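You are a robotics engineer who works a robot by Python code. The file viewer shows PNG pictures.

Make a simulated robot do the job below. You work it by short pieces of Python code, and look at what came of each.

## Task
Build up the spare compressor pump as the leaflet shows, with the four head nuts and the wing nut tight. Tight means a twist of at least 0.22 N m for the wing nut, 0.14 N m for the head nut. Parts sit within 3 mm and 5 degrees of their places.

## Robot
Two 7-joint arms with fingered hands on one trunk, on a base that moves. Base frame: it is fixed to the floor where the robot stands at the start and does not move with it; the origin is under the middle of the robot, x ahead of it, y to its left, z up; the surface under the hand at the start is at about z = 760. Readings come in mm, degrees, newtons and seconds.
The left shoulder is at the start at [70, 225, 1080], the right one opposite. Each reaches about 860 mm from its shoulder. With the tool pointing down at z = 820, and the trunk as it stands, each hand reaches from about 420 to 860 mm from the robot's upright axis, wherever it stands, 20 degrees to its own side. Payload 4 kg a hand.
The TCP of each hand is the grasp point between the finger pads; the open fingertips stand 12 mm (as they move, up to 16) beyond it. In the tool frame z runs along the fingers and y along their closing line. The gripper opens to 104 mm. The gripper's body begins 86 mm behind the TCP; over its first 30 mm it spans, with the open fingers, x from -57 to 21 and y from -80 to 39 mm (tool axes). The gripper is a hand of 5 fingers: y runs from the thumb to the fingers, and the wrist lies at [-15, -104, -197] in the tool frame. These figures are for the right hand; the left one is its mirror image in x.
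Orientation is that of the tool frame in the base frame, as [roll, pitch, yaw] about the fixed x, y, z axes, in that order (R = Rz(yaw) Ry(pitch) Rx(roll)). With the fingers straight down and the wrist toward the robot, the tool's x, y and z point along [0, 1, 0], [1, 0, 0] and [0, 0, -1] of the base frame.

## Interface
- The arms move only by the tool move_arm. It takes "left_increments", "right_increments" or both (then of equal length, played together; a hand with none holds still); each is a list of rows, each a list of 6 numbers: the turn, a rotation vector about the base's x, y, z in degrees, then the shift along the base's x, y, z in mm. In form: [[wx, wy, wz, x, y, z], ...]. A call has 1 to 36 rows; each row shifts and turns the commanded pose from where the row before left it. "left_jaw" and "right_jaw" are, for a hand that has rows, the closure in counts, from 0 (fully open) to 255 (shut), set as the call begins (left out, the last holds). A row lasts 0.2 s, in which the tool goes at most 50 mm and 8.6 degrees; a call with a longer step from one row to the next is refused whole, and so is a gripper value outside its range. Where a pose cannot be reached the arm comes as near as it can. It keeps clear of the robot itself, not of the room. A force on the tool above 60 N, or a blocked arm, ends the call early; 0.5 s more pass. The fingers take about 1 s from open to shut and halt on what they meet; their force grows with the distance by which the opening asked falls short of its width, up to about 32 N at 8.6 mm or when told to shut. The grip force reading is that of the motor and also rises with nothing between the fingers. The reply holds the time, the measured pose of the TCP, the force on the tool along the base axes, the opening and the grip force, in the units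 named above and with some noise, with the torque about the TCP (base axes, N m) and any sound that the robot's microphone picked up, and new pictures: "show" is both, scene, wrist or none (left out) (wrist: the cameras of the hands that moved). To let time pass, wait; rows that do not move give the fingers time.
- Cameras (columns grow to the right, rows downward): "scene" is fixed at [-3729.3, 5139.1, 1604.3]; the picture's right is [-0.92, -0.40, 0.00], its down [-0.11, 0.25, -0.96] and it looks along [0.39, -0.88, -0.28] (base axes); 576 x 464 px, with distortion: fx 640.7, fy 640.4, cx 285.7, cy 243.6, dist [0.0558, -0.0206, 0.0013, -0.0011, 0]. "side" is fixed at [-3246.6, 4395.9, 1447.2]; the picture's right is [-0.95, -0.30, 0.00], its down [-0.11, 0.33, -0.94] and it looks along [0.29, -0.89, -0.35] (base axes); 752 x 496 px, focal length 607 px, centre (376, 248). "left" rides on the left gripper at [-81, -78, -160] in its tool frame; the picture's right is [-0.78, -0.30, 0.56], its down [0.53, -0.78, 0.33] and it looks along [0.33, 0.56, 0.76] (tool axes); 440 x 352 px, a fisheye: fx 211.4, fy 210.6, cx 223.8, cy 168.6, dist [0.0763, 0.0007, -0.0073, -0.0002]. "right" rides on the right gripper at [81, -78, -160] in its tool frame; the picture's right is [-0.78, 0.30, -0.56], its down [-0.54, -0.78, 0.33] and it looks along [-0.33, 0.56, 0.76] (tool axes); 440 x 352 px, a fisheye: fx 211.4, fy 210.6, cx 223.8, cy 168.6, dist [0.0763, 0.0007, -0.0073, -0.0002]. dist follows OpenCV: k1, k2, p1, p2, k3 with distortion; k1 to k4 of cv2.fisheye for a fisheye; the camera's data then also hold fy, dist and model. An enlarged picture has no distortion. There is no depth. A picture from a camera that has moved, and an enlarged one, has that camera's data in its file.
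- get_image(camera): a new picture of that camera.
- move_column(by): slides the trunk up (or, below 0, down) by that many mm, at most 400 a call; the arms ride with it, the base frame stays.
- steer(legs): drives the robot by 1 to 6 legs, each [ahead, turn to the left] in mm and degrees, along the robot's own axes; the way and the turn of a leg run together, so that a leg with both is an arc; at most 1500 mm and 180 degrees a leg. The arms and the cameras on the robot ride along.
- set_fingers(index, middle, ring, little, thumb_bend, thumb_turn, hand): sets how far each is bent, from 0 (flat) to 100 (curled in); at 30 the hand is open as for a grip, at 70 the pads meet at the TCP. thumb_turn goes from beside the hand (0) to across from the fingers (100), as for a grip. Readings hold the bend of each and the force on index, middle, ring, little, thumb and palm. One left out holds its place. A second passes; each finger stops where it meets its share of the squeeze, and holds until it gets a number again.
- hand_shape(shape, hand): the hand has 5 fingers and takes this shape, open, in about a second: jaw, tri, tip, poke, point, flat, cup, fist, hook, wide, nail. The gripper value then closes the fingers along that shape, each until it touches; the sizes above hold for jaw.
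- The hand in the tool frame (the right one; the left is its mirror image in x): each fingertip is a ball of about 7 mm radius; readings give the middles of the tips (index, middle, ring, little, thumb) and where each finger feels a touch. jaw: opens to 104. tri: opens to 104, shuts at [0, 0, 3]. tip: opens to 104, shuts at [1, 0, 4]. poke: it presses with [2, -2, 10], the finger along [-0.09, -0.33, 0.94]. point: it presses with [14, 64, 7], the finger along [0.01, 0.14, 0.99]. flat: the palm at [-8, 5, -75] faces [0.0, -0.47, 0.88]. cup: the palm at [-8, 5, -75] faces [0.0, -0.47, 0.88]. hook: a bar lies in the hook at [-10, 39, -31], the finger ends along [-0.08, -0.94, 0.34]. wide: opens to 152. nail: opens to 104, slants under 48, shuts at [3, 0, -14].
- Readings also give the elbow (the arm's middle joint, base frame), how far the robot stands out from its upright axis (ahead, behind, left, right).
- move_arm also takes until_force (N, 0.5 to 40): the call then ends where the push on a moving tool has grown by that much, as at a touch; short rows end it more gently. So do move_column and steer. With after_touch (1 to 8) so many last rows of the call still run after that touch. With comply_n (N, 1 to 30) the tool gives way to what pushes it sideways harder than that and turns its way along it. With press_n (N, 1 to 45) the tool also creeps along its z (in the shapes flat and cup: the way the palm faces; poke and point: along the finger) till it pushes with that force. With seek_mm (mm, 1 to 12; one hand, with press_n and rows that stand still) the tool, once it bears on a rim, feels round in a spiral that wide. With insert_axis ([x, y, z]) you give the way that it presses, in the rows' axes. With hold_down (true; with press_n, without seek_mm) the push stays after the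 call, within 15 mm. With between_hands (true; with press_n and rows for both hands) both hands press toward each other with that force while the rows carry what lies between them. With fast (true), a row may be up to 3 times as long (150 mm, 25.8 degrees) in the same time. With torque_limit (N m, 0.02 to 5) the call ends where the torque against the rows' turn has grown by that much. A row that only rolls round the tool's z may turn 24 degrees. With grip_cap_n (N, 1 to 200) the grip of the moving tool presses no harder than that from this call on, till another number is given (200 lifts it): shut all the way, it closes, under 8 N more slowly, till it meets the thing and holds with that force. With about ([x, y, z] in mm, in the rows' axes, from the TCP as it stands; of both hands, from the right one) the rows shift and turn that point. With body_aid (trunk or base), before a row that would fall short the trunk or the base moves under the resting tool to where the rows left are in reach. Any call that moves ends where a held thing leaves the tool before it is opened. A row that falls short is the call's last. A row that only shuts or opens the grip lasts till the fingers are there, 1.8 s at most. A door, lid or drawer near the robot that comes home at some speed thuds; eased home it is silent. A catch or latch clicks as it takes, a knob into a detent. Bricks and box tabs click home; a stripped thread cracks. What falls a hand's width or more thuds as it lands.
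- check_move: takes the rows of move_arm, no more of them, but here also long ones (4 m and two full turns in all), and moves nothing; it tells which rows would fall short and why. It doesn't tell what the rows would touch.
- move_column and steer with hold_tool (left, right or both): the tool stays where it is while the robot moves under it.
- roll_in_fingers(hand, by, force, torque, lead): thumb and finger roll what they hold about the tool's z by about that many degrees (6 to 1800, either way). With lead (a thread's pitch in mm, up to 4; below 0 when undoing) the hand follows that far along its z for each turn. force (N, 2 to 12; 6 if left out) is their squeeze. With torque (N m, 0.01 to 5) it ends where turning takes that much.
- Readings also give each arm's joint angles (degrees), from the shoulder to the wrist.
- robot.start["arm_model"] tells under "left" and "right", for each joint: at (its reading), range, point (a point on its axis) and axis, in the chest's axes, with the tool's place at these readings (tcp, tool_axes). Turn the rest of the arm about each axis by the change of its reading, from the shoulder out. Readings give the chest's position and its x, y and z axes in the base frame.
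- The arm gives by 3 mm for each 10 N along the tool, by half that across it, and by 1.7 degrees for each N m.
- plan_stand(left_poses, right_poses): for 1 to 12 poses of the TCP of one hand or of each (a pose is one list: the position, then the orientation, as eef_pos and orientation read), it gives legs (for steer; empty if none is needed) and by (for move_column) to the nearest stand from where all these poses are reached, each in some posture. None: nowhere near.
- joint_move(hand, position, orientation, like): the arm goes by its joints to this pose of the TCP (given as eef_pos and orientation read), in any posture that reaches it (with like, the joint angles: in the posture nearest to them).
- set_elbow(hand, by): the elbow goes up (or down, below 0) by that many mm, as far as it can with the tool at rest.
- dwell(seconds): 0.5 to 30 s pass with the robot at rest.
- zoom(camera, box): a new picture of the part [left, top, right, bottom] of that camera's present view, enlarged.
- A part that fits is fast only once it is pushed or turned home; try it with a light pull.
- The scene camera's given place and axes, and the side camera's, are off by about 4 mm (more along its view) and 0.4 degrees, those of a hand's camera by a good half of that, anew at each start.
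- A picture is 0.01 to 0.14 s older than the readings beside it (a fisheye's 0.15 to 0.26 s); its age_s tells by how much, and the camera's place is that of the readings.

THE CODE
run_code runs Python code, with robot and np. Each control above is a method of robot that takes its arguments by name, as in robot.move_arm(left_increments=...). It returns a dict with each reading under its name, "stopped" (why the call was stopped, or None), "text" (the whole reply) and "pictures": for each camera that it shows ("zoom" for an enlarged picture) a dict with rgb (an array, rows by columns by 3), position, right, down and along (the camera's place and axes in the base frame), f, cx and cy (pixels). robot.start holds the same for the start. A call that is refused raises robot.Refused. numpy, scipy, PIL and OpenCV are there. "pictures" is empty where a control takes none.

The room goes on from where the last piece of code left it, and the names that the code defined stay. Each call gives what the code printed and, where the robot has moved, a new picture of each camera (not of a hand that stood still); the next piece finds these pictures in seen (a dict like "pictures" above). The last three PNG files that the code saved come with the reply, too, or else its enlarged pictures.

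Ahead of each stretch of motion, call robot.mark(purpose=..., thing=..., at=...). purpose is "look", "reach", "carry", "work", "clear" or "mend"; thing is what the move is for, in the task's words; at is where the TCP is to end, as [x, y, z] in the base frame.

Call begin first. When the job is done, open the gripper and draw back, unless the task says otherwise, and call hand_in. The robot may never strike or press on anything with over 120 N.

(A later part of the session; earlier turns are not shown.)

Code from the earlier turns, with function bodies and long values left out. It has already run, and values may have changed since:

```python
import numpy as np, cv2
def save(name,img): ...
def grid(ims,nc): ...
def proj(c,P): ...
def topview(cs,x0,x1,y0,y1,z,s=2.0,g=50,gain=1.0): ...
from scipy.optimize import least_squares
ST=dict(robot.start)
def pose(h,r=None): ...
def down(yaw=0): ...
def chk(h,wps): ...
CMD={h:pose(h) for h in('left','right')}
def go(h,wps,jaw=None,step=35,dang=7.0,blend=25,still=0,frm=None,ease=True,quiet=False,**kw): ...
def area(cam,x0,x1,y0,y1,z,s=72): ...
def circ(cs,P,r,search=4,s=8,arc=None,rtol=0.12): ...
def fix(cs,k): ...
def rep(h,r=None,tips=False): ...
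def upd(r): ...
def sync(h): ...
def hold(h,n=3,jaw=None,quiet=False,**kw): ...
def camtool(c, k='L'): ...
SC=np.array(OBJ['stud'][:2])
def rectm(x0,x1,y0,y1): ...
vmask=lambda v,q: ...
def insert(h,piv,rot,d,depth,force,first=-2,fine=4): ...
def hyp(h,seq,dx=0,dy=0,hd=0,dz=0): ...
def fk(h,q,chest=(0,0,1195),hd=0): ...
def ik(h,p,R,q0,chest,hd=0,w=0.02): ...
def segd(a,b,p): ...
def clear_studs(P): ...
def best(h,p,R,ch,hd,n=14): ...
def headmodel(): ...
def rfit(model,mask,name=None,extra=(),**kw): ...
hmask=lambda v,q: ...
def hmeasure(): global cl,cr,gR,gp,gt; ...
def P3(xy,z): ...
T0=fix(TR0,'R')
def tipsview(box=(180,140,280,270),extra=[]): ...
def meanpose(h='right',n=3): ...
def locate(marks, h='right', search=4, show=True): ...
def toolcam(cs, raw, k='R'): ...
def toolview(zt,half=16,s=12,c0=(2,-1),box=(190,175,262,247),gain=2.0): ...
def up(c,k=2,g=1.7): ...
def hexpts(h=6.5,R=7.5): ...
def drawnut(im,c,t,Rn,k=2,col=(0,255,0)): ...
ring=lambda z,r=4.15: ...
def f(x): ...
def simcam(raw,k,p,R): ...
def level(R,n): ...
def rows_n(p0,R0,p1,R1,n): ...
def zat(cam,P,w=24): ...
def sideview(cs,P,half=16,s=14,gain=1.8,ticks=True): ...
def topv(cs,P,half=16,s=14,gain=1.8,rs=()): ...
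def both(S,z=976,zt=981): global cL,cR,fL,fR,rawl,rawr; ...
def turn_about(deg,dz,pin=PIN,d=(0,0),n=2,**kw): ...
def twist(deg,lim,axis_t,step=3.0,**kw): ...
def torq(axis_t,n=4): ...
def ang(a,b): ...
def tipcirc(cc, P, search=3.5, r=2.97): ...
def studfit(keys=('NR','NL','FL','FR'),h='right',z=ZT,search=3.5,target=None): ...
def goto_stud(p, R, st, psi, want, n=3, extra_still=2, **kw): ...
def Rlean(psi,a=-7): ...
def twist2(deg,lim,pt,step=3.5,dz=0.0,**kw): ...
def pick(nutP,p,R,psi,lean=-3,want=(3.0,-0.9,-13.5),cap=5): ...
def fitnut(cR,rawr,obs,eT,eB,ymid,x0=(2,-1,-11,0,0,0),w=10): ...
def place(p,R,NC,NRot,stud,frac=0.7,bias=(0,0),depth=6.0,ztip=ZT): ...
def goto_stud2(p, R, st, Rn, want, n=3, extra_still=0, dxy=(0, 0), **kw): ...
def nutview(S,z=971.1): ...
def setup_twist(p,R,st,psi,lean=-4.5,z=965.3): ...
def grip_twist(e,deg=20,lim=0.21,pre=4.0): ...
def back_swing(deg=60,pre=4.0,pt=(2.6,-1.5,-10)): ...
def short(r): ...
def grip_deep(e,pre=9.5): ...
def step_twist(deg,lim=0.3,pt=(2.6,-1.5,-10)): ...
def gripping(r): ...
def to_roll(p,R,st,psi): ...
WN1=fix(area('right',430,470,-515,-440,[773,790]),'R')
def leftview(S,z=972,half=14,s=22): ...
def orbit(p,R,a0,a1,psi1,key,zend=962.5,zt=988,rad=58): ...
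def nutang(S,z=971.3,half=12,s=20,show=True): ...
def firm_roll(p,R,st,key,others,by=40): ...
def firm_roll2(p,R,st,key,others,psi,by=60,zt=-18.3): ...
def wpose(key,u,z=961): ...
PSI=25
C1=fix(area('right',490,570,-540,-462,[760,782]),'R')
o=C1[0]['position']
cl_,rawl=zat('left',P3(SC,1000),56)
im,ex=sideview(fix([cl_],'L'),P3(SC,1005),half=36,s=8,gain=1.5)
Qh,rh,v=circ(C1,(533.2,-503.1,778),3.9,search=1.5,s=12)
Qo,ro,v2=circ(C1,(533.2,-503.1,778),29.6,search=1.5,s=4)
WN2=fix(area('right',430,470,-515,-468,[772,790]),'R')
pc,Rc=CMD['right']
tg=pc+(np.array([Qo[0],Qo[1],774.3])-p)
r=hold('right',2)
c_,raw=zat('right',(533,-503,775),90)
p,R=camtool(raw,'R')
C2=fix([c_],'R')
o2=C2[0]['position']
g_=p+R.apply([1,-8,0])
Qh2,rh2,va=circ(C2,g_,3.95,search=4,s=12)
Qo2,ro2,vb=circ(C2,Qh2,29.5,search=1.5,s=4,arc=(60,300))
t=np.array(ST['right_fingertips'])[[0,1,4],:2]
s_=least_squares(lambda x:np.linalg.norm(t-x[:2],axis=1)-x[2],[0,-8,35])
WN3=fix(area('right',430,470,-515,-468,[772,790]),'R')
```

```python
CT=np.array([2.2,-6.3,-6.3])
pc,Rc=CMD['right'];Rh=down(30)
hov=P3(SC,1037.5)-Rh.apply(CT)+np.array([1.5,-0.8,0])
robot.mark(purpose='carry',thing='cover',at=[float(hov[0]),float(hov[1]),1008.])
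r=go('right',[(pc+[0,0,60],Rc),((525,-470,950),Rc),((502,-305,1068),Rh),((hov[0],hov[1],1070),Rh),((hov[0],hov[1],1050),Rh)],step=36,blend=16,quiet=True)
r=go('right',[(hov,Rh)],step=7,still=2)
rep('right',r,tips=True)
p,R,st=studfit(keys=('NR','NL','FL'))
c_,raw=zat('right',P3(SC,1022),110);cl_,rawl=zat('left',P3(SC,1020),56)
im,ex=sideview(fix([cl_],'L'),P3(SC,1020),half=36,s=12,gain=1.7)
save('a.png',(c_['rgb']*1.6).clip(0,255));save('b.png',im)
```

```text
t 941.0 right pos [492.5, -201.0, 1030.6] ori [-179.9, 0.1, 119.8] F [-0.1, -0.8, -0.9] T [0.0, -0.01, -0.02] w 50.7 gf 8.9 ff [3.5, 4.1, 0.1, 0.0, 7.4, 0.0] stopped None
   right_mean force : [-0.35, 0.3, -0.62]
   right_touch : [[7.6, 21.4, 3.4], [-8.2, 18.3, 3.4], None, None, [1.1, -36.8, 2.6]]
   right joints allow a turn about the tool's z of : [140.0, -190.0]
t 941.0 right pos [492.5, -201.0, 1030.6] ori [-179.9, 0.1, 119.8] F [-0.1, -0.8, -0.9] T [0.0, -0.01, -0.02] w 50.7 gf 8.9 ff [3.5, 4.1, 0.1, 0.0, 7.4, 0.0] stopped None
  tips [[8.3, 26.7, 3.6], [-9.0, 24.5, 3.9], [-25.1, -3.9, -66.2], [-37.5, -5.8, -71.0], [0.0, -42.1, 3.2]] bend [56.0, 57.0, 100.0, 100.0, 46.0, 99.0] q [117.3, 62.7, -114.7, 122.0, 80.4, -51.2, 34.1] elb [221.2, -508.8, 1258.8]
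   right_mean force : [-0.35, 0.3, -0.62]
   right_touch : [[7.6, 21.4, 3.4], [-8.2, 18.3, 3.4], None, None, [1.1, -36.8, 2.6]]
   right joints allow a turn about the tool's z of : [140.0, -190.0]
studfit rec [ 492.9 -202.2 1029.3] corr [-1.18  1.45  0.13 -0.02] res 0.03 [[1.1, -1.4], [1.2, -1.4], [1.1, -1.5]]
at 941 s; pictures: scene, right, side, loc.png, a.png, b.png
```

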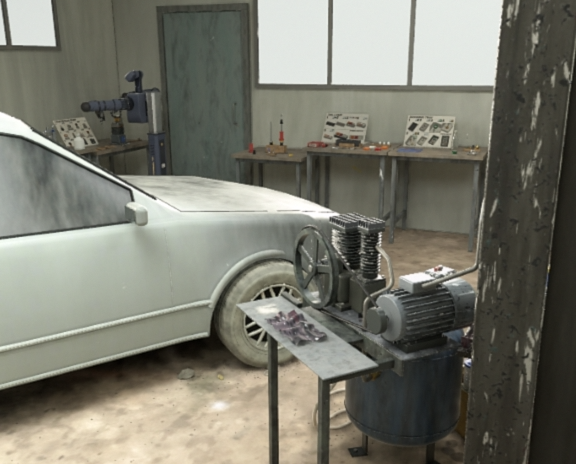

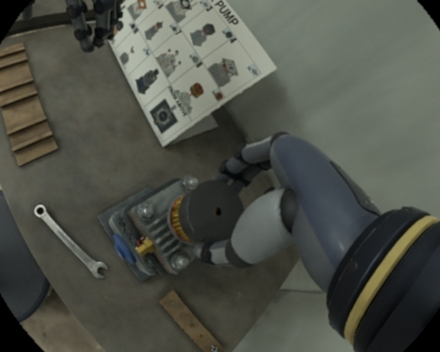

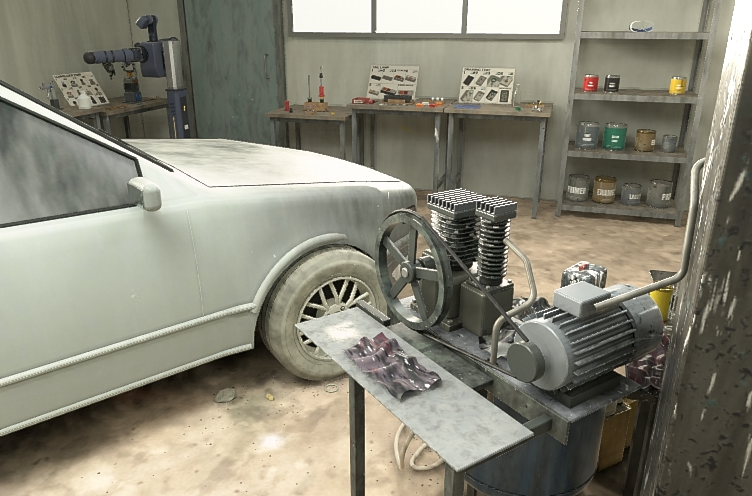

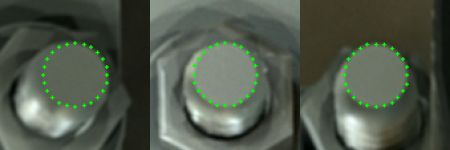

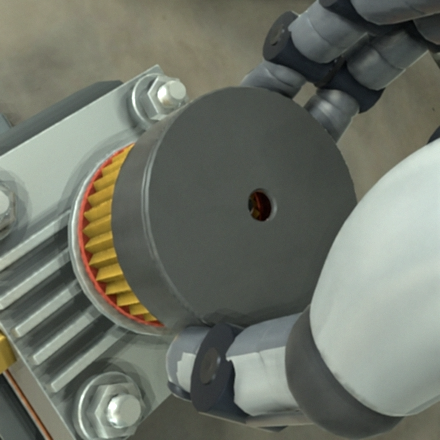

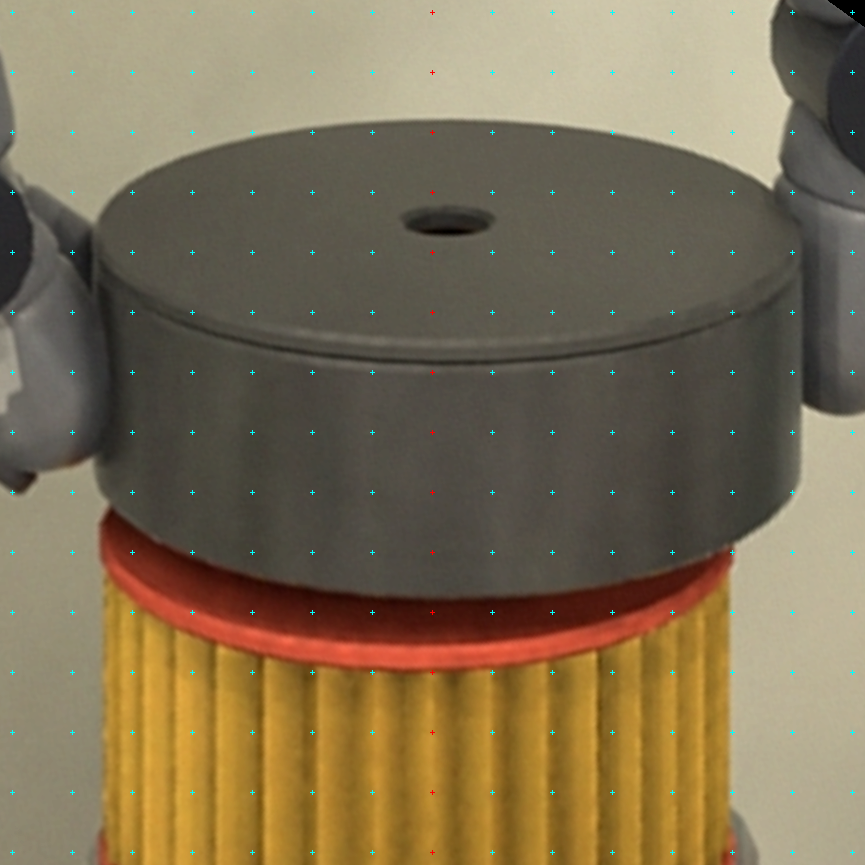

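```python
pr,Rr=camtool(raw,'R');C3=fix([c_],'R');g_=pr+Rr.apply([1.5,-5.6,-5])
Qh3,rh3,va=circ(C3,g_,4.0,search=2,s=12);Qo3,ro3,vb=circ(C3,Qh3,29.5,search=1.5,s=4,arc=(60,300))
print(Rr.inv().apply(Qh3-pr),rh3,Rr.inv().apply(Qo3-pr),ro3)
dlt=p-pr;oR=C3[0]['position']+dlt;QQ=(Qh3+Qo3)/2+dlt
d=(QQ-oR)/np.linalg.norm(QQ-oR)
# along the right camera's ray, the point whose sideways offset matches the left camera
tt=(2.1-(QQ-P3(SC,0))@ex)/(d@ex);H=QQ+tt*d;print('hole',H,'off',H[:2]-SC,'tool',R.inv().apply(H-p))
```

```text
[ 1.61146157 -5.39976446 -5.00041164] 4.011005100971907 [ 1.72637456 -5.52435138 -5.00011664] 29.551054291493486
hole [ 483.37671614 -201.09425663 1038.68561706] off [-2.25663949 -0.14353277] tool [ 3.80521083 -7.4067495  -9.22461824]
at 941 s; pictures: none, as the robot has not moved
```

```python
rows=[[0,0,0,1.2,0.1,-0.6],[0,0,0,1.0,0.1,-1.0]]+[[0,0,0,0,0,-1.8]]*6+[[0,0,0,0,0,-2.5]]*4+[[0,0,0,0,0,-1.2]]*4
r=upd(robot.move_arm(right_increments=rows,until_force=2.5));rep('right',r,tips=True)
sync('right')
c_,raw=zat('right',P3(SC,1010),110);cl_,rawl=zat('left',P3(SC,1010),56)
im,ex=sideview(fix([cl_],'L'),P3(SC,1005),half=36,s=10,gain=1.7)
save('a.png',grid([(c_['rgb']*1.6).clip(0,255),im],2))
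```

```text
t 943.2 right pos [496.3, -200.5, 1021.5] ori [-179.9, 0.2, 119.9] F [-1.6, -0.3, -0.1] T [0.02, -0.01, -0.02] w 51.1 gf 9.5 ff [3.3, 3.9, 0.0, 0.1, 7.7, 0.0] stopped stopped in row 8 (right hand): the force on the tool changed by as much as was asked; the commanded pose now lies on the row's line, as far along as the tool got
  tips [[8.3, 26.7, 3.6], [-9.2, 24.1, 3.1], [-25.1, -3.9, -66.2], [-37.5, -5.8, -71.0], [0.0, -42.1, 3.2]] bend [56.0, 58.0, 100.0, 100.0, 46.0, 99.0] q [116.9, 62.0, -116.3, 121.5, 79.1, -49.6, 34.8] elb [225.7, -505.4, 1260.4]
   right_touch : [[8.2, 21.1, 4.7], [-9.0, 19.8, 3.2], None, None, [1.5, -36.9, 2.9]]
   right joints allow a turn about the tool's z of : [140.0, -190.0]
   stopped in row 8 (right hand) : the force on the tool changed by as much as was asked; the commanded pose now lies on the row's line, as far along as the tool got
at 943 s; pictures: scene, right, side, a.png
```

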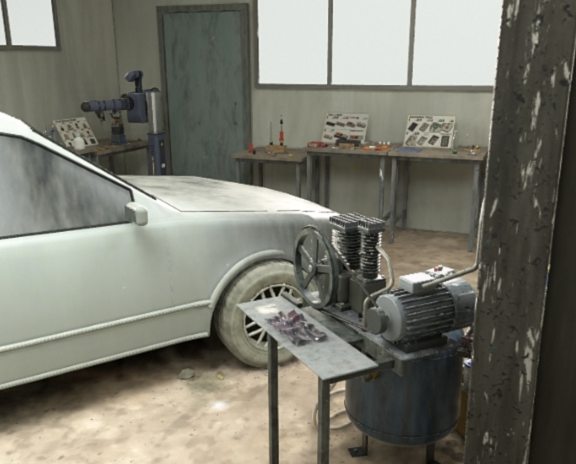

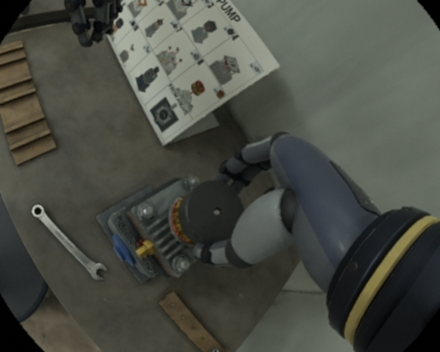

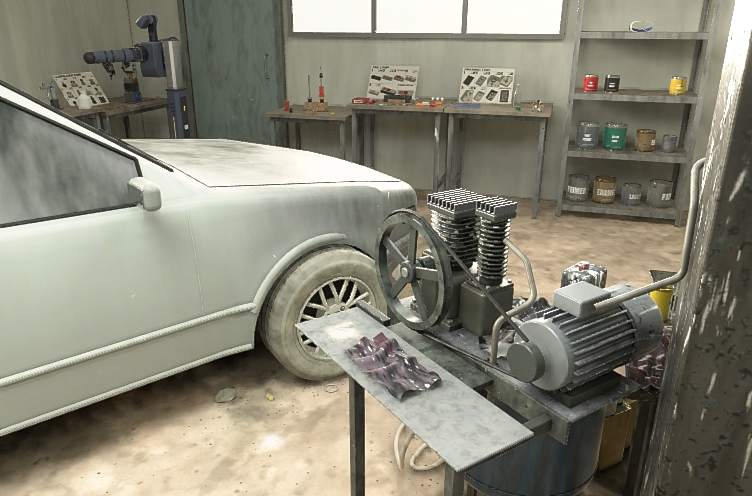

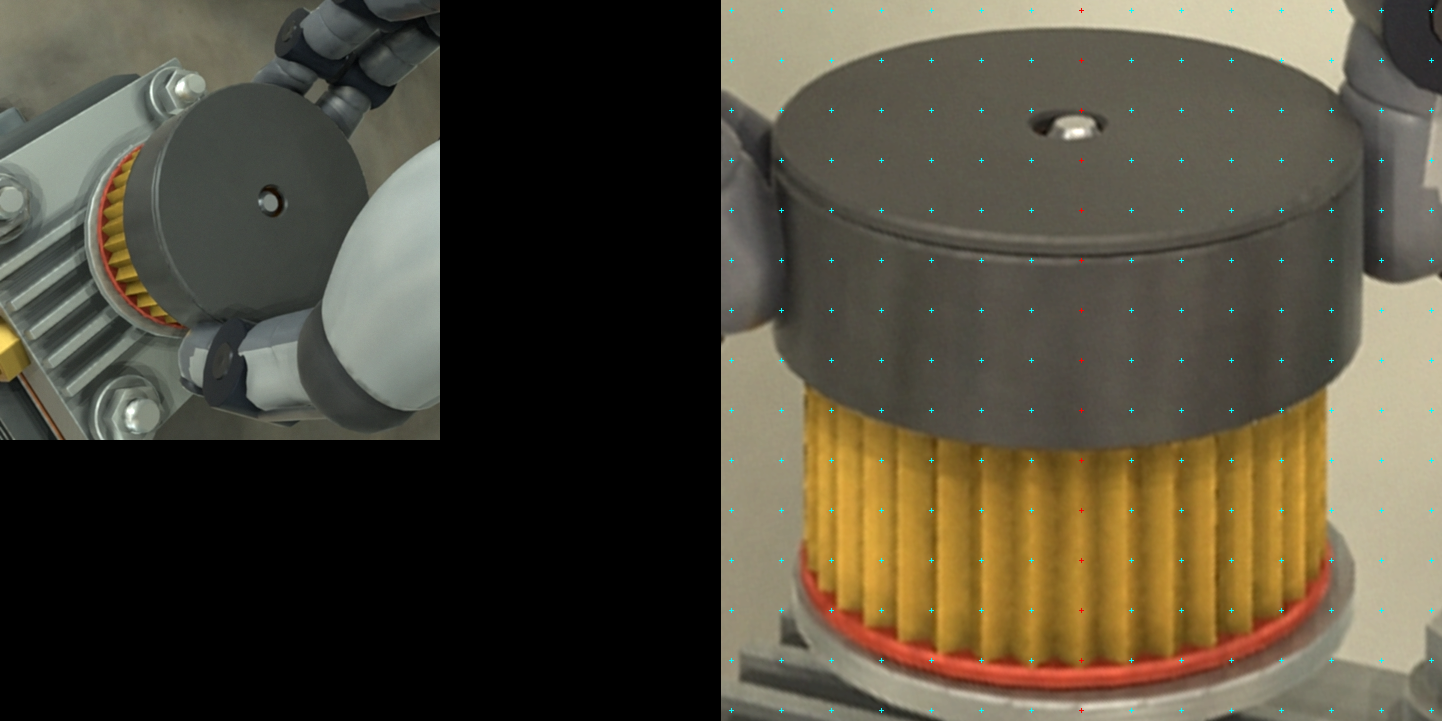

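```python
rows=[[0,0,0,-1.2,-0.2,-1.0]]+[[0,0,0,0,0,-2.4]]*5+[[0,0,0,0,0,-1.2]]*4
r=upd(robot.move_arm(right_increments=rows,until_force=3.5));rep('right',r,tips=True)
sync('right')
c_,raw=zat('right',P3(SC,1010),110);cl_,rawl=zat('left',P3(SC,1010),56)
im,ex=sideview(fix([cl_],'L'),P3(SC,1005),half=36,s=10,gain=1.7)
save('a.png',grid([(c_['rgb']*1.6).clip(0,255),im],2))
```

```text
t 945.7 right pos [495.3, -200.9, 1008.1] ori [-179.9, 0.1, 119.8] F [0.3, 0.6, 0.7] T [0.0, 0.05, 0.0] w 50.6 gf 8.8 ff [3.7, 4.2, 0.0, 0.0, 7.7, 0.0] stopped stopped in row 10 (right hand): the force on the tool changed by as much as was asked; the commanded pose now lies on the row's line, as far along as the tool got
  tips [[8.3, 26.7, 3.6], [-9.2, 24.1, 3.1], [-25.1, -3.9, -66.2], [-37.5, -5.8, -71.0], [0.0, -42.1, 3.2]] bend [56.0, 57.0, 100.0, 100.0, 46.0, 99.0] q [114.9, 62.1, -116.7, 121.8, 76.3, -48.4, 36.1] elb [225.2, -507.9, 1253.7]
   right_touch : [[8.1, 21.2, 3.8], [-8.3, 18.8, 3.3], None, None, [1.5, -36.0, 3.4]]
   right joints allow a turn about the tool's z of : [140.0, -190.0]
   stopped in row 10 (right hand) : the force on the tool changed by as much as was asked; the commanded pose now lies on the row's line, as far along as the tool got
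at 946 s; pictures: scene, right, side, a.png
```

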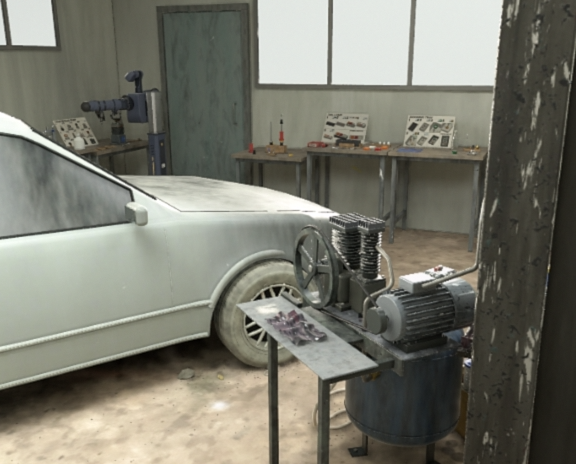

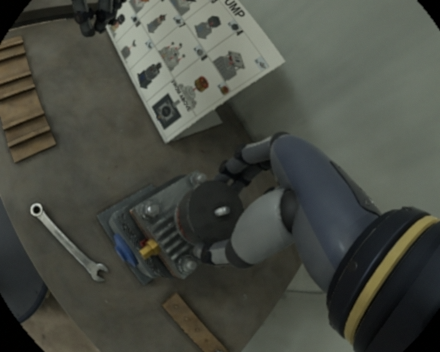

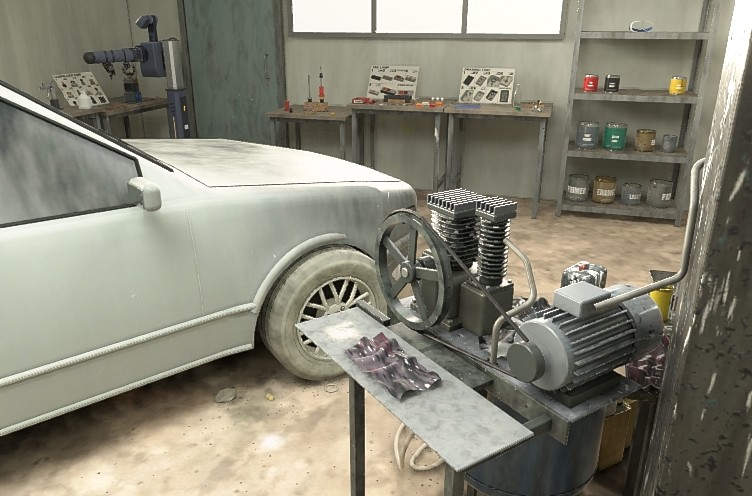

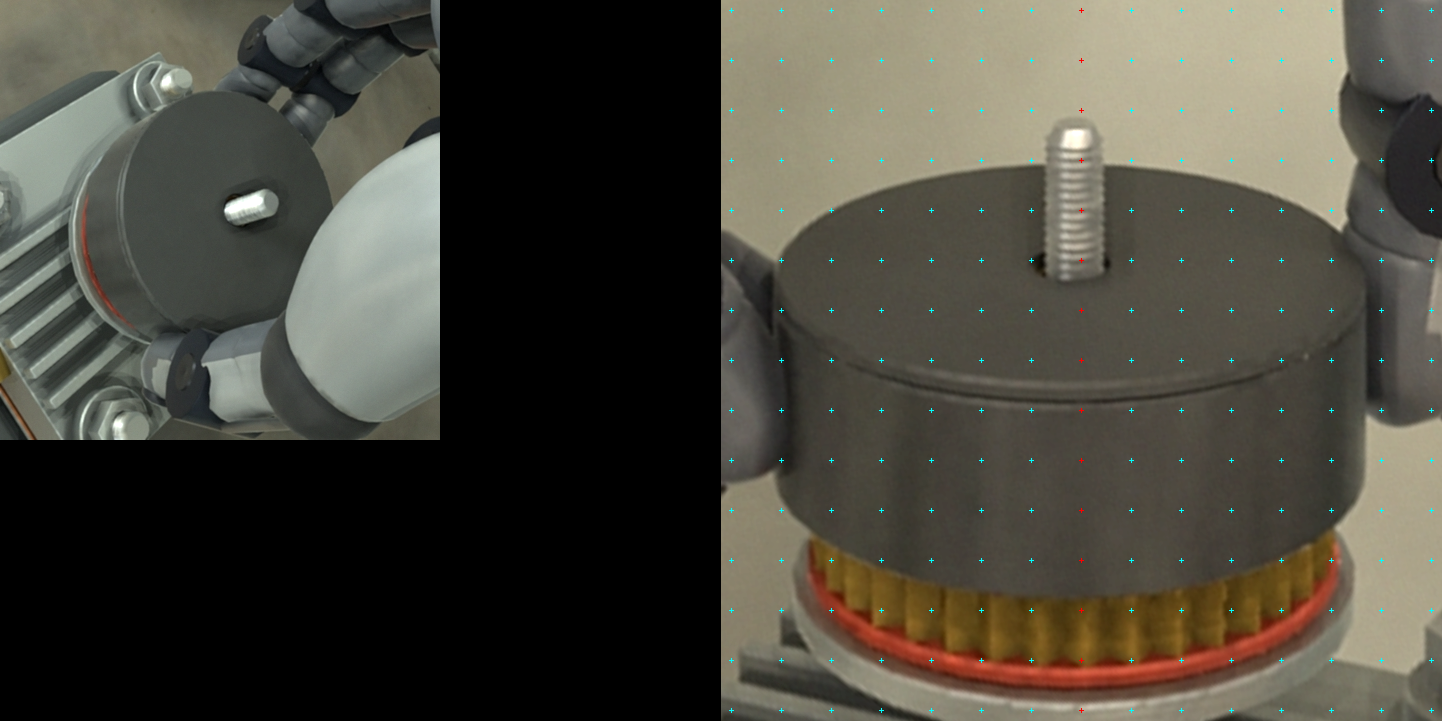

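```python
print(WN1[0]['position'],WN2[0]['position'],WN3[0]['position'])
c_,raw=zat('right',(449,-491,780),24);WN4=fix([c_],'R');print(WN4[0]['position'],proj(raw,np.array([[449,-491,780.]])))
ims=[]
for cs_ in (WN1,T0):
    im,ex_=sideview(cs_,(448,-489.7,781),half=24,s=14,gain=1.5);ims.append(im);print(ex_)
save('a.png',grid(ims,2))
pc,Rc=CMD['right']
print(chk('right',[(pc+[0,0,55],Rc),((470,-420,1000),down(10)),((449,-491,810),Rlean(1,-3)),((449,-491,763),Rlean(1,-3)),((449,-491,900),down(1)),((486,-201,1060),down(50)),((486,-201,1020),down(50)),((486,-201,1020),down(-60))])['text'][:200])
```

```text
[ 473.64701808 -564.15003334  952.95291114] [ 426.81491721 -457.55224388  992.22659034] [ 428.81796644 -465.65219423  935.12552835]
[ 387.4058628  -169.1065788  1168.02750905] [[220.2380093  353.62492101]]
[ 0.94547237  0.3257023  -0.        ]
[-0.83744259 -0.5465253   0.        ]
every row is in reach
right fingertips at the last pose, as now bent (base frame): [[506.0, -219.0, 1015.0], [489.0, -226.0, 1016.0], [461.0, -210.0, 1085.0], [450.0, -214.0, 1090.0], [464.0, -164.0, 
at 946 s; pictures: scene, side, a.png
```

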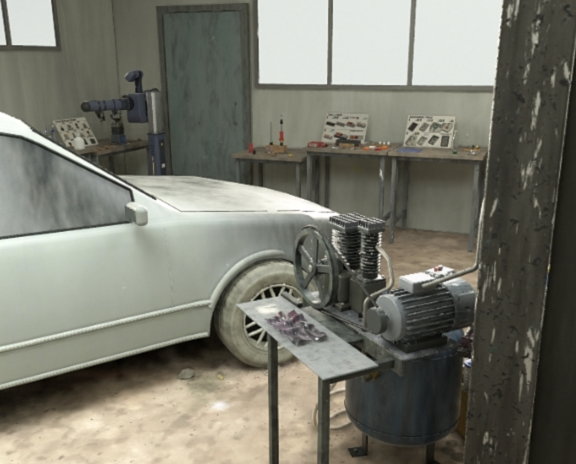

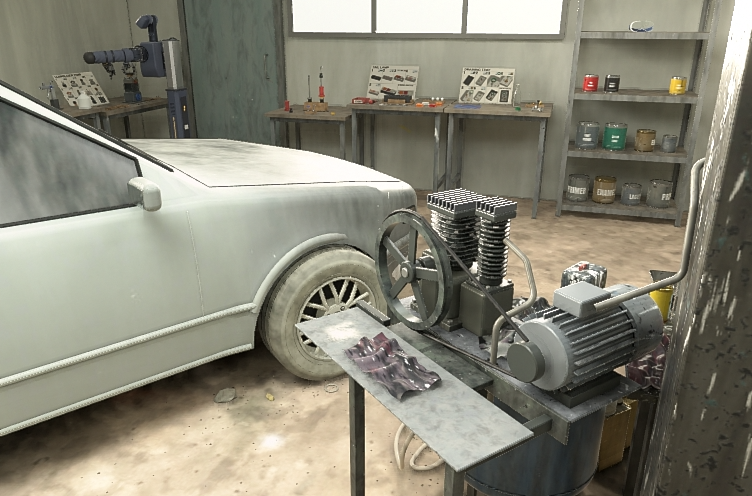

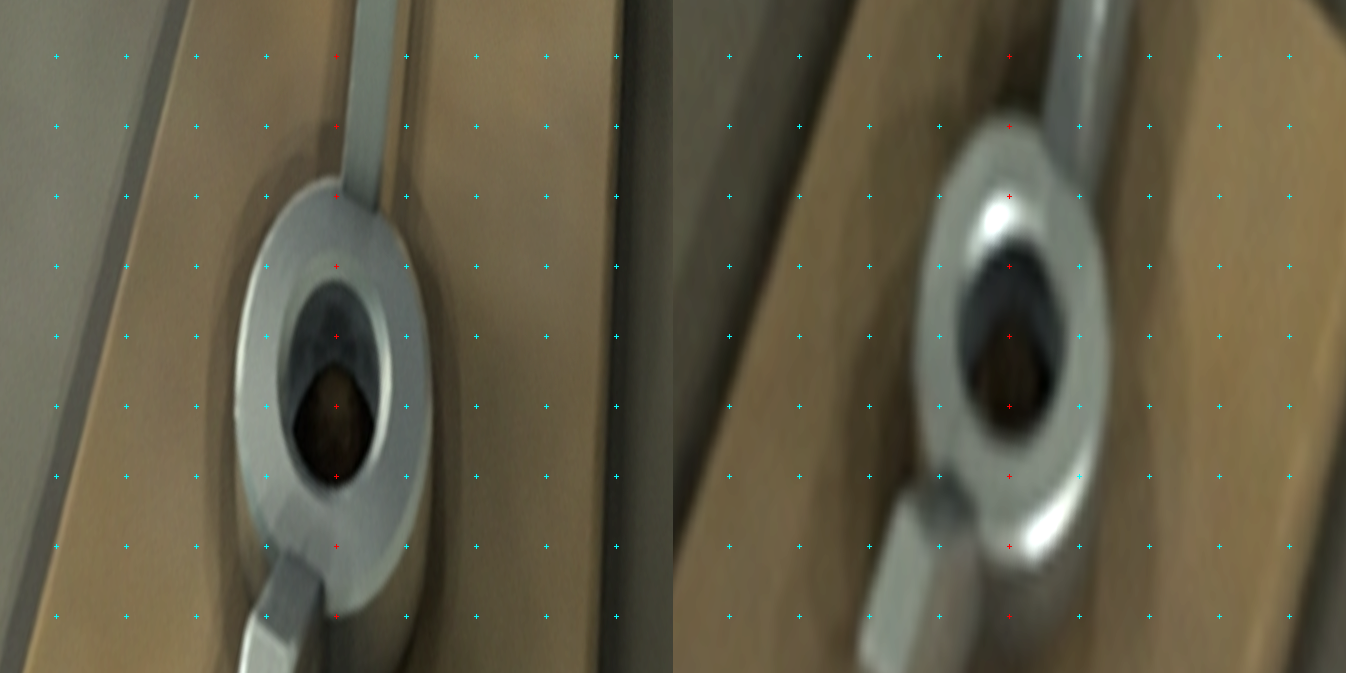

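```python
pc,Rc=CMD['right']
robot.mark(purpose='clear',thing='cover',at=[float(pc[0]),float(pc[1]-40),1066.])
r=hold('right',2,jaw=50,quiet=True)
r=go('right',[(pc+[0,0,55],Rc),(pc+[-5,-45,60],down(25))],step=28,blend=10,quiet=True)
r=upd(robot.hand_shape(shape='nail',hand='right'))
robot.mark(purpose='reach',thing='wing nut',at=[449,-494,763])
Rn=Rlean(1.3,-3);hov=np.array([448.5,-491.5,781.])-Rn.apply((3,-0.9,12))
r=go('right',[((478,-340,1050),down(15)),((hov[0],hov[1],900),Rn),(hov,Rn)],jaw=199,step=36,blend=20,still=2)
rep('right',r,tips=True)
c_,raw=zat('right',(449,-491,783),56);p,R=camtool(raw,'R');W5=fix([c_],'R');print(p,W5[0]['position'])
save('a.png',grid([(c_['rgb']*1.5).clip(0,255),topv(W5,(449,-491,781),half=22,s=14,gain=1.5)],2))
cl_,rawl=zat('left',P3(SC,1010),56)
im,ex=sideview(fix([cl_],'L'),P3(SC,1005),half=36,s=8,gain=1.7);save('b.png',im)
```

```text
t 953.2 right pos [449.8, -495.4, 790.3] ori [177.0, 0.0, 91.3] F [0.1, -0.3, -0.5] T [0.04, 0.0, -0.02] w 23.4 gf 0.0 ff [0.1, 0.1, 0.0, 0.0, 0.0, 0.0] stopped None
   right_mean force : [-0.08, 0.39, 0.08]
   right joints allow a turn about the tool's z of : [0.0, 0.0]
t 953.2 right pos [449.8, -495.4, 790.3] ori [177.0, 0.0, 91.3] F [0.1, -0.3, -0.5] T [0.04, 0.0, -0.02] w 23.4 gf 0.0 ff [0.1, 0.1, 0.0, 0.0, 0.0, 0.0] stopped None
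  tips [[2.8, 19.1, -14.6], [-8.2, -4.3, -46.9], [-25.0, -7.5, -55.4], [-36.3, -8.3, -61.6], [1.5, -18.5, -14.6]] bend [72.0, 93.0, 95.0, 96.0, 50.0, 100.0] q [92.9, 87.6, -132.2, 99.6, 47.2, -14.7, 44.7] elb [94.9, -555.4, 1177.7]
   right_mean force : [-0.08, 0.39, 0.08]
   right joints allow a turn about the tool's z of : [0.0, 0.0]
[ 448.79926949 -496.24172224  790.31123318] [ 361.20483758 -418.06903943  947.95099616]
at 953 s; pictures: scene, right, side, a.png, b.png
```

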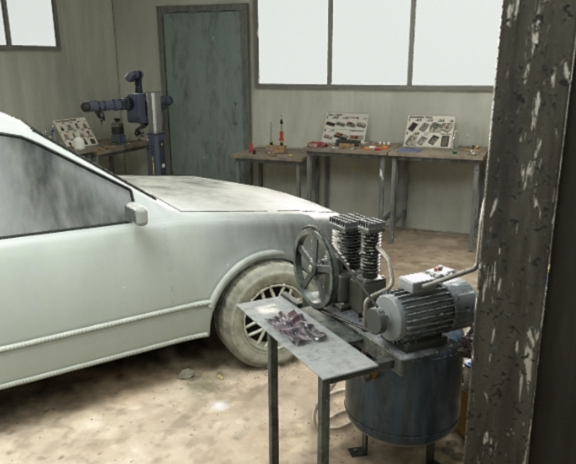

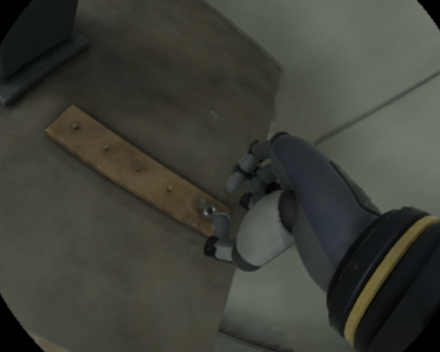

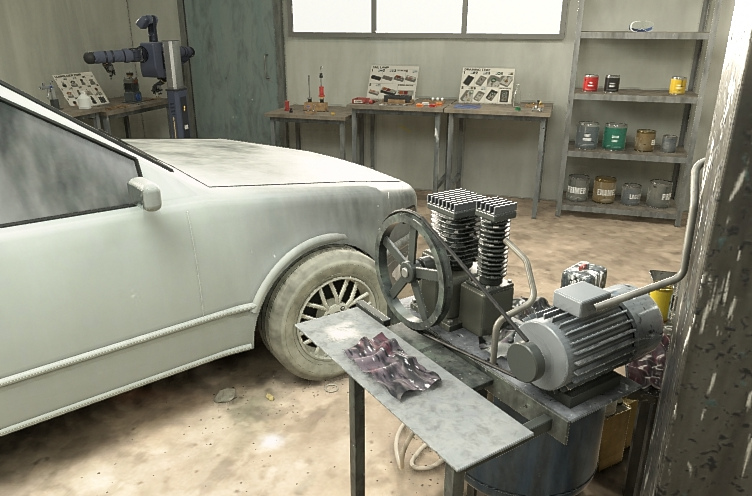

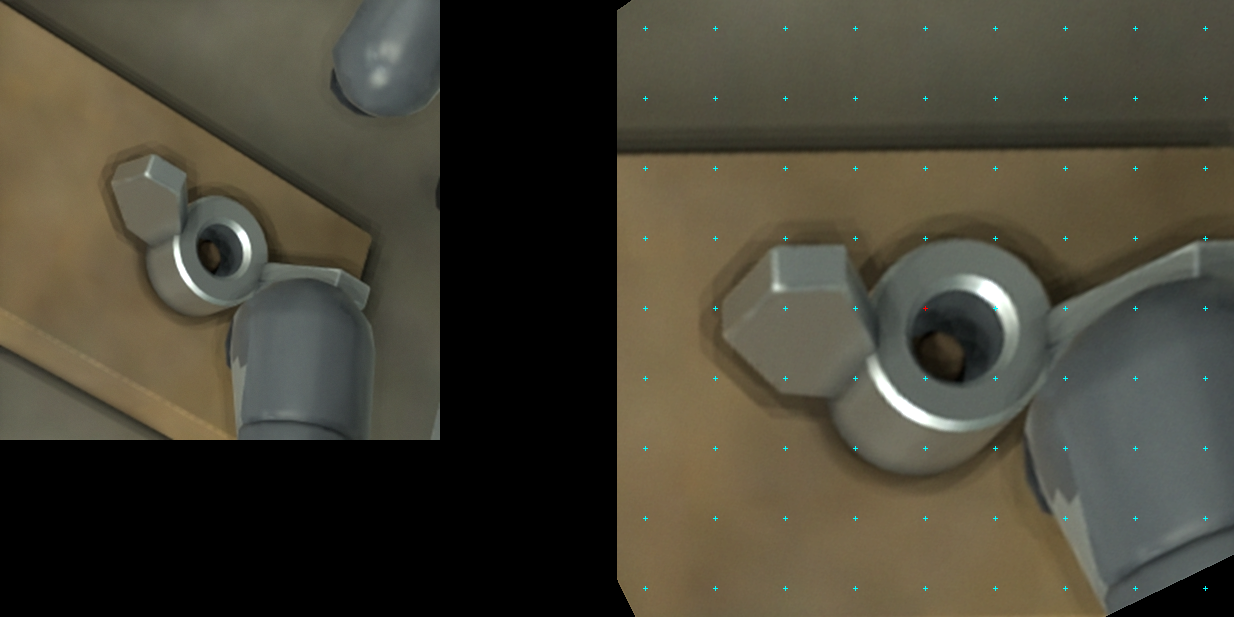

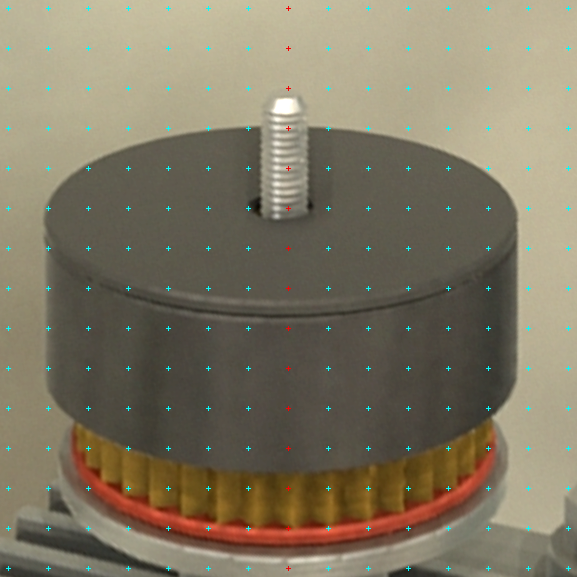

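```python
Qw,rw,v=circ(W5,(448,-493.8,780),4.0,search=1.5,s=14);print(Qw,rw)
Rn=Rlean(1.3,-3);tg=Qw-Rn.apply((3,-0.9,-14));pc,Rc=CMD['right'];print(pc,tg,p)
t_=chk('right',[(pose('right')[0]+(tg-p)-[0,0,4],Rn)])['text'];print(t_[:200])
if t_.startswith('every'):
    r,Rn=pick(Qw,p,R,1.3,lean=-3,want=(3.0,-0.9,-14))
    rep('right',r,tips=True)
    im,tc=toolview(-15,half=22,s=12,gain=1.6)
    c_,raw=zat('right',(449,-491,783),56)
    save('a.png',grid([(c_['rgb']*1.5).clip(0,255),im],2))
```

```text
[ 447.98029781 -494.13430831  780.        ] 4.037015408554715
[ 448.83872742 -494.49308557  793.03065678] [ 449.67940985 -497.09652243  766.06628887] [ 448.79926949 -496.24172224  790.31123318]
every row is in reach
right fingertips at the last pose, as now bent (base frame): [[467.0, -491.0, 779.0], [443.0, -503.0, 811.0], [440.0, -520.0, 819.0], [439.0, -531.0, 825.0], [429.0, -493.0, 778.
t 954.5 right pos [448.7, -494.0, 767.0] ori [177.0, -0.1, 91.4] F [-0.1, 0.1, 0.4] T [0.01, 0.01, -0.02] w 23.4 gf 0.1 ff [0.1, 0.1, 0.1, 0.1, 0.0, 0.1] stopped None
   right joints allow a turn about the tool's z of : [160.0, 0.0]
t 955.6 right pos [450.0, -494.8, 763.3] ori [177.0, 0.0, 91.3] F [-0.3, 0.4, -0.9] T [0.02, 0.04, -0.01] w 23.4 gf 0.0 ff [0.1, 0.1, 0.0, 0.0, 0.6, 0.0] stopped None
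   right_mean force : [0.32, 0.21, 0.0]
   right_touch : [None, None, None, None, [2.3, -20.3, -7.5]]
   right joints allow a turn about the tool's z of : [160.0, 0.0]
t 956.1 right pos [449.8, -494.6, 762.8] ori [177.0, 0.0, 91.4] F [-0.6, -0.3, 2.9] T [0.0, 0.04, -0.01] w 23.6 gf 0.0 ff [0.1, 0.4, 0.0, 0.1, 2.9, 0.0] stopped None
   right_mean force : [-0.9, -0.35, 1.63]
   right_touch : [None, [-10.3, 0.6, -24.3], None, None, [-0.5, -20.4, -8.1]]
   right joints allow a turn about the tool's z of : [160.0, 0.0]
t 956.1 right pos [449.8, -494.6, 762.8] ori [177.0, 0.0, 91.4] F [-0.6, -0.3, 2.9] T [0.0, 0.04, -0.01] w 23.6 gf 0.0 ff [0.1, 0.4, 0.0, 0.1, 2.9, 0.0] stopped None
  tips [[2.8, 19.1, -14.6], [-8.2, -4.3, -46.9], [-25.0, -7.5, -55.4], [-36.3, -8.3, -61.6], [1.5, -18.5, -14.6]] bend [72.0, 93.0, 95.0, 96.0, 50.0, 100.0] q [83.9, 83.7, -128.3, 96.1, 30.8, -11.1, 62.6] elb [117.6, -553.3, 1174.5]
   right_mean force : [-0.9, -0.35, 1.63]
   right_touch : [None, [-10.3, 0.6, -24.3], None, None, [-0.5, -20.4, -8.1]]
   right joints allow a turn about the tool's z of : [160.0, 0.0]
at 956 s; pictures: scene, right, side, a.png
```

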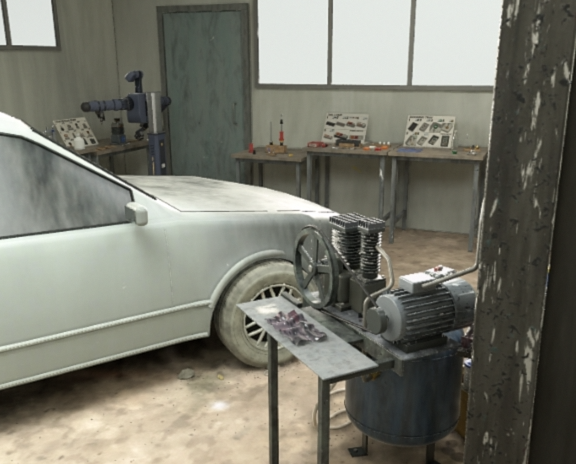

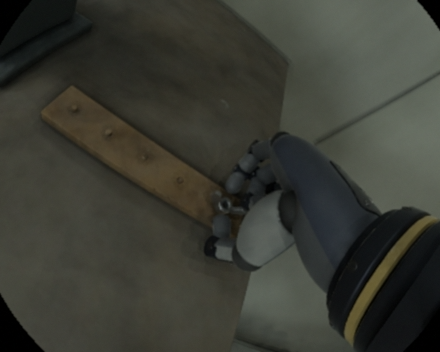

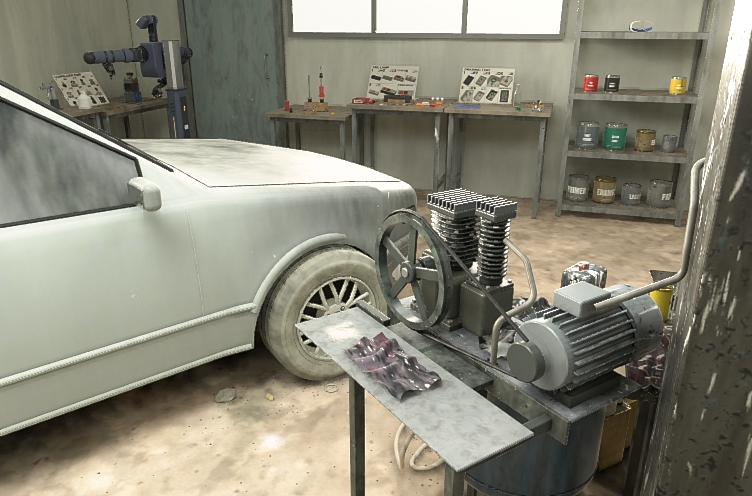

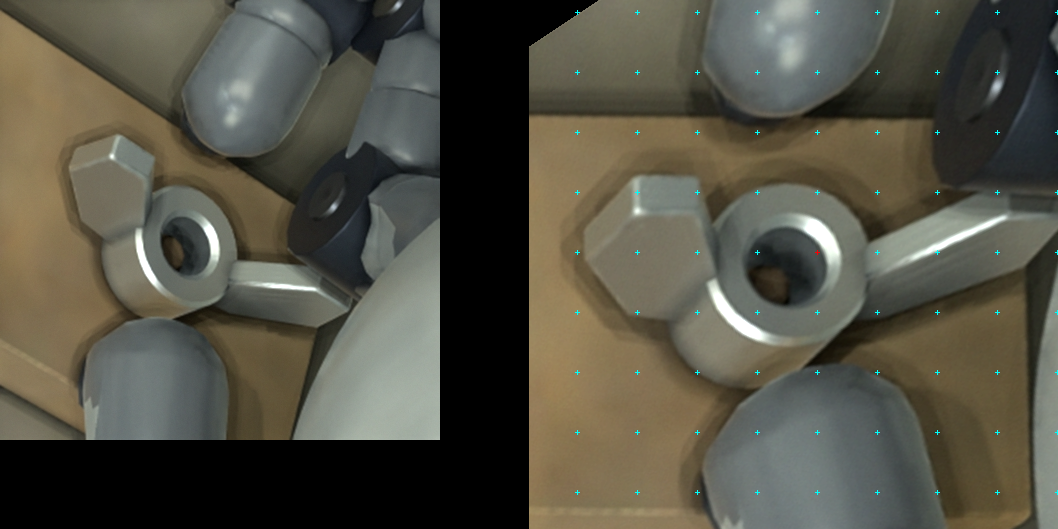

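```python
r=hold('right',1,jaw=255,grip_cap_n=5,press_n=2)
im,tc=toolview(-15,half=22,s=12,gain=1.6)
c_,raw=zat('right',(449,-491,783),56)
save('a.png',grid([(c_['rgb']*1.5).clip(0,255),im],2))
```

```text
t 957.4 right pos [450.1, -495.2, 762.0] ori [177.0, 0.0, 91.3] F [-0.7, -0.2, 1.1] T [-0.05, 0.0, 0.0] w 8.9 gf 5.0 ff [3.9, 0.0, 0.0, 0.0, 3.8, 0.1] stopped None
  tips [[2.9, 10.0, -13.9], [-7.8, -4.0, -50.7], [-24.9, -7.3, -59.1], [-36.0, -7.9, -65.5], [2.7, -14.0, -16.6]] bend [74.0, 95.0, 97.0, 99.0, 50.0, 100.0] q [83.8, 83.8, -128.2, 96.1, 30.8, -11.2, 62.7] elb [119.2, -551.2, 1170.2]
   right_touch : [[2.9, 5.2, -12.7], None, None, None, [3.9, -8.1, -14.5]]
   right joints allow a turn about the tool's z of : [160.0, 0.0]
at 957 s; pictures: scene, right, side, a.png
```

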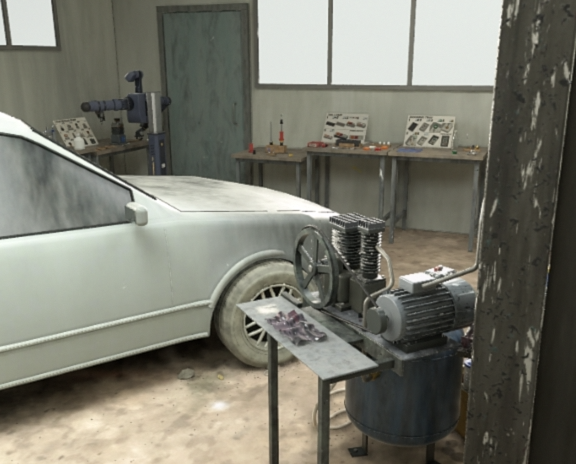

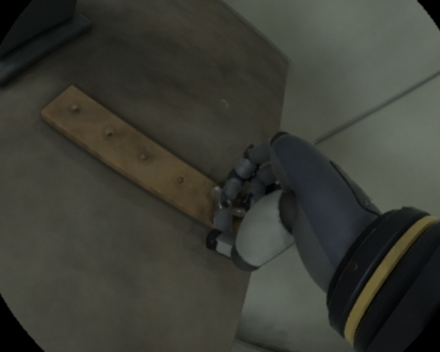

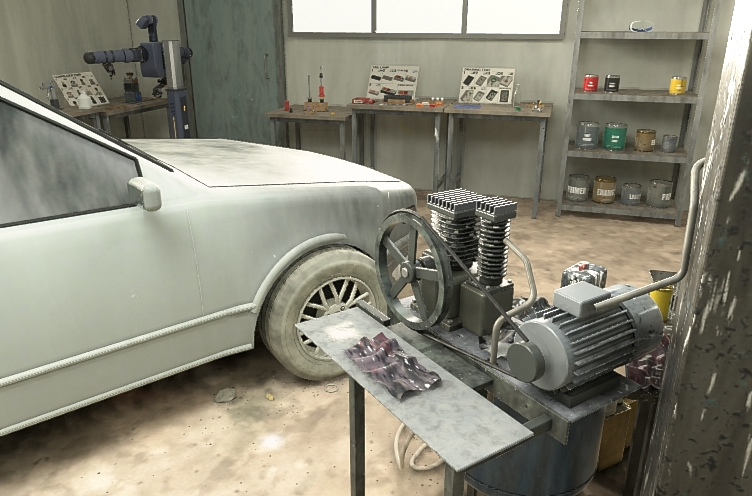

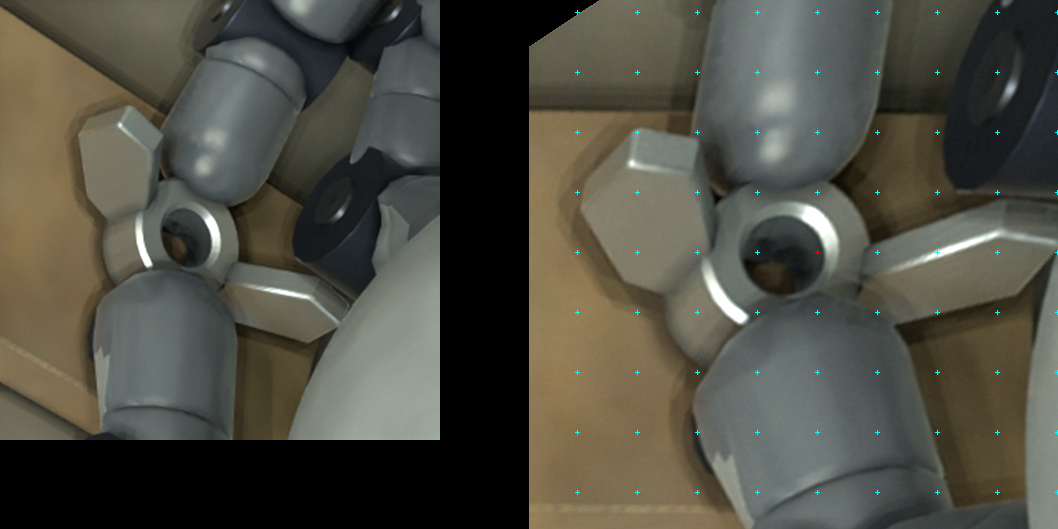

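```python
robot.mark(purpose='carry',thing='wing nut',at=[486,-201,1022])
r=upd(robot.move_arm(right_increments=[[0,0,0,0,0,3.],[0,0,0,0,0,6.],[0,0,0,0,0,8.],[0,0,0,0,0,6.],[0.]*6,[0.]*6]));rep('right',r,tips=True);sync('right')
im,tc=toolview(-15,half=22,s=16,gain=1.6);TCa=tc
save('a.png',im)
```

```text
t 958.8 right pos [450.9, -495.1, 785.2] ori [177.0, 0.0, 91.3] F [0.5, -0.6, -0.3] T [0.0, -0.02, -0.01] w 8.4 gf 5.3 ff [4.4, 0.0, 0.0, 0.1, 4.4, 0.0] stopped None
  tips [[3.7, 9.3, -12.6], [-7.4, -2.7, -56.9], [-25.6, -5.9, -63.2], [-35.5, -5.5, -68.9], [3.4, -14.1, -15.6]] bend [74.0, 99.0, 100.0, 100.0, 50.0, 100.0] q [91.4, 86.6, -131.6, 98.8, 44.8, -13.9, 47.5] elb [99.7, -555.9, 1178.0]
   right_mean force : [-0.06, 0.59, 0.24]
   right_touch : [[3.0, 5.0, -13.3], None, None, None, [4.3, -8.1, -15.6]]
   right joints allow a turn about the tool's z of : [0.0, 0.0]
at 959 s; pictures: scene, right, side, a.png
```

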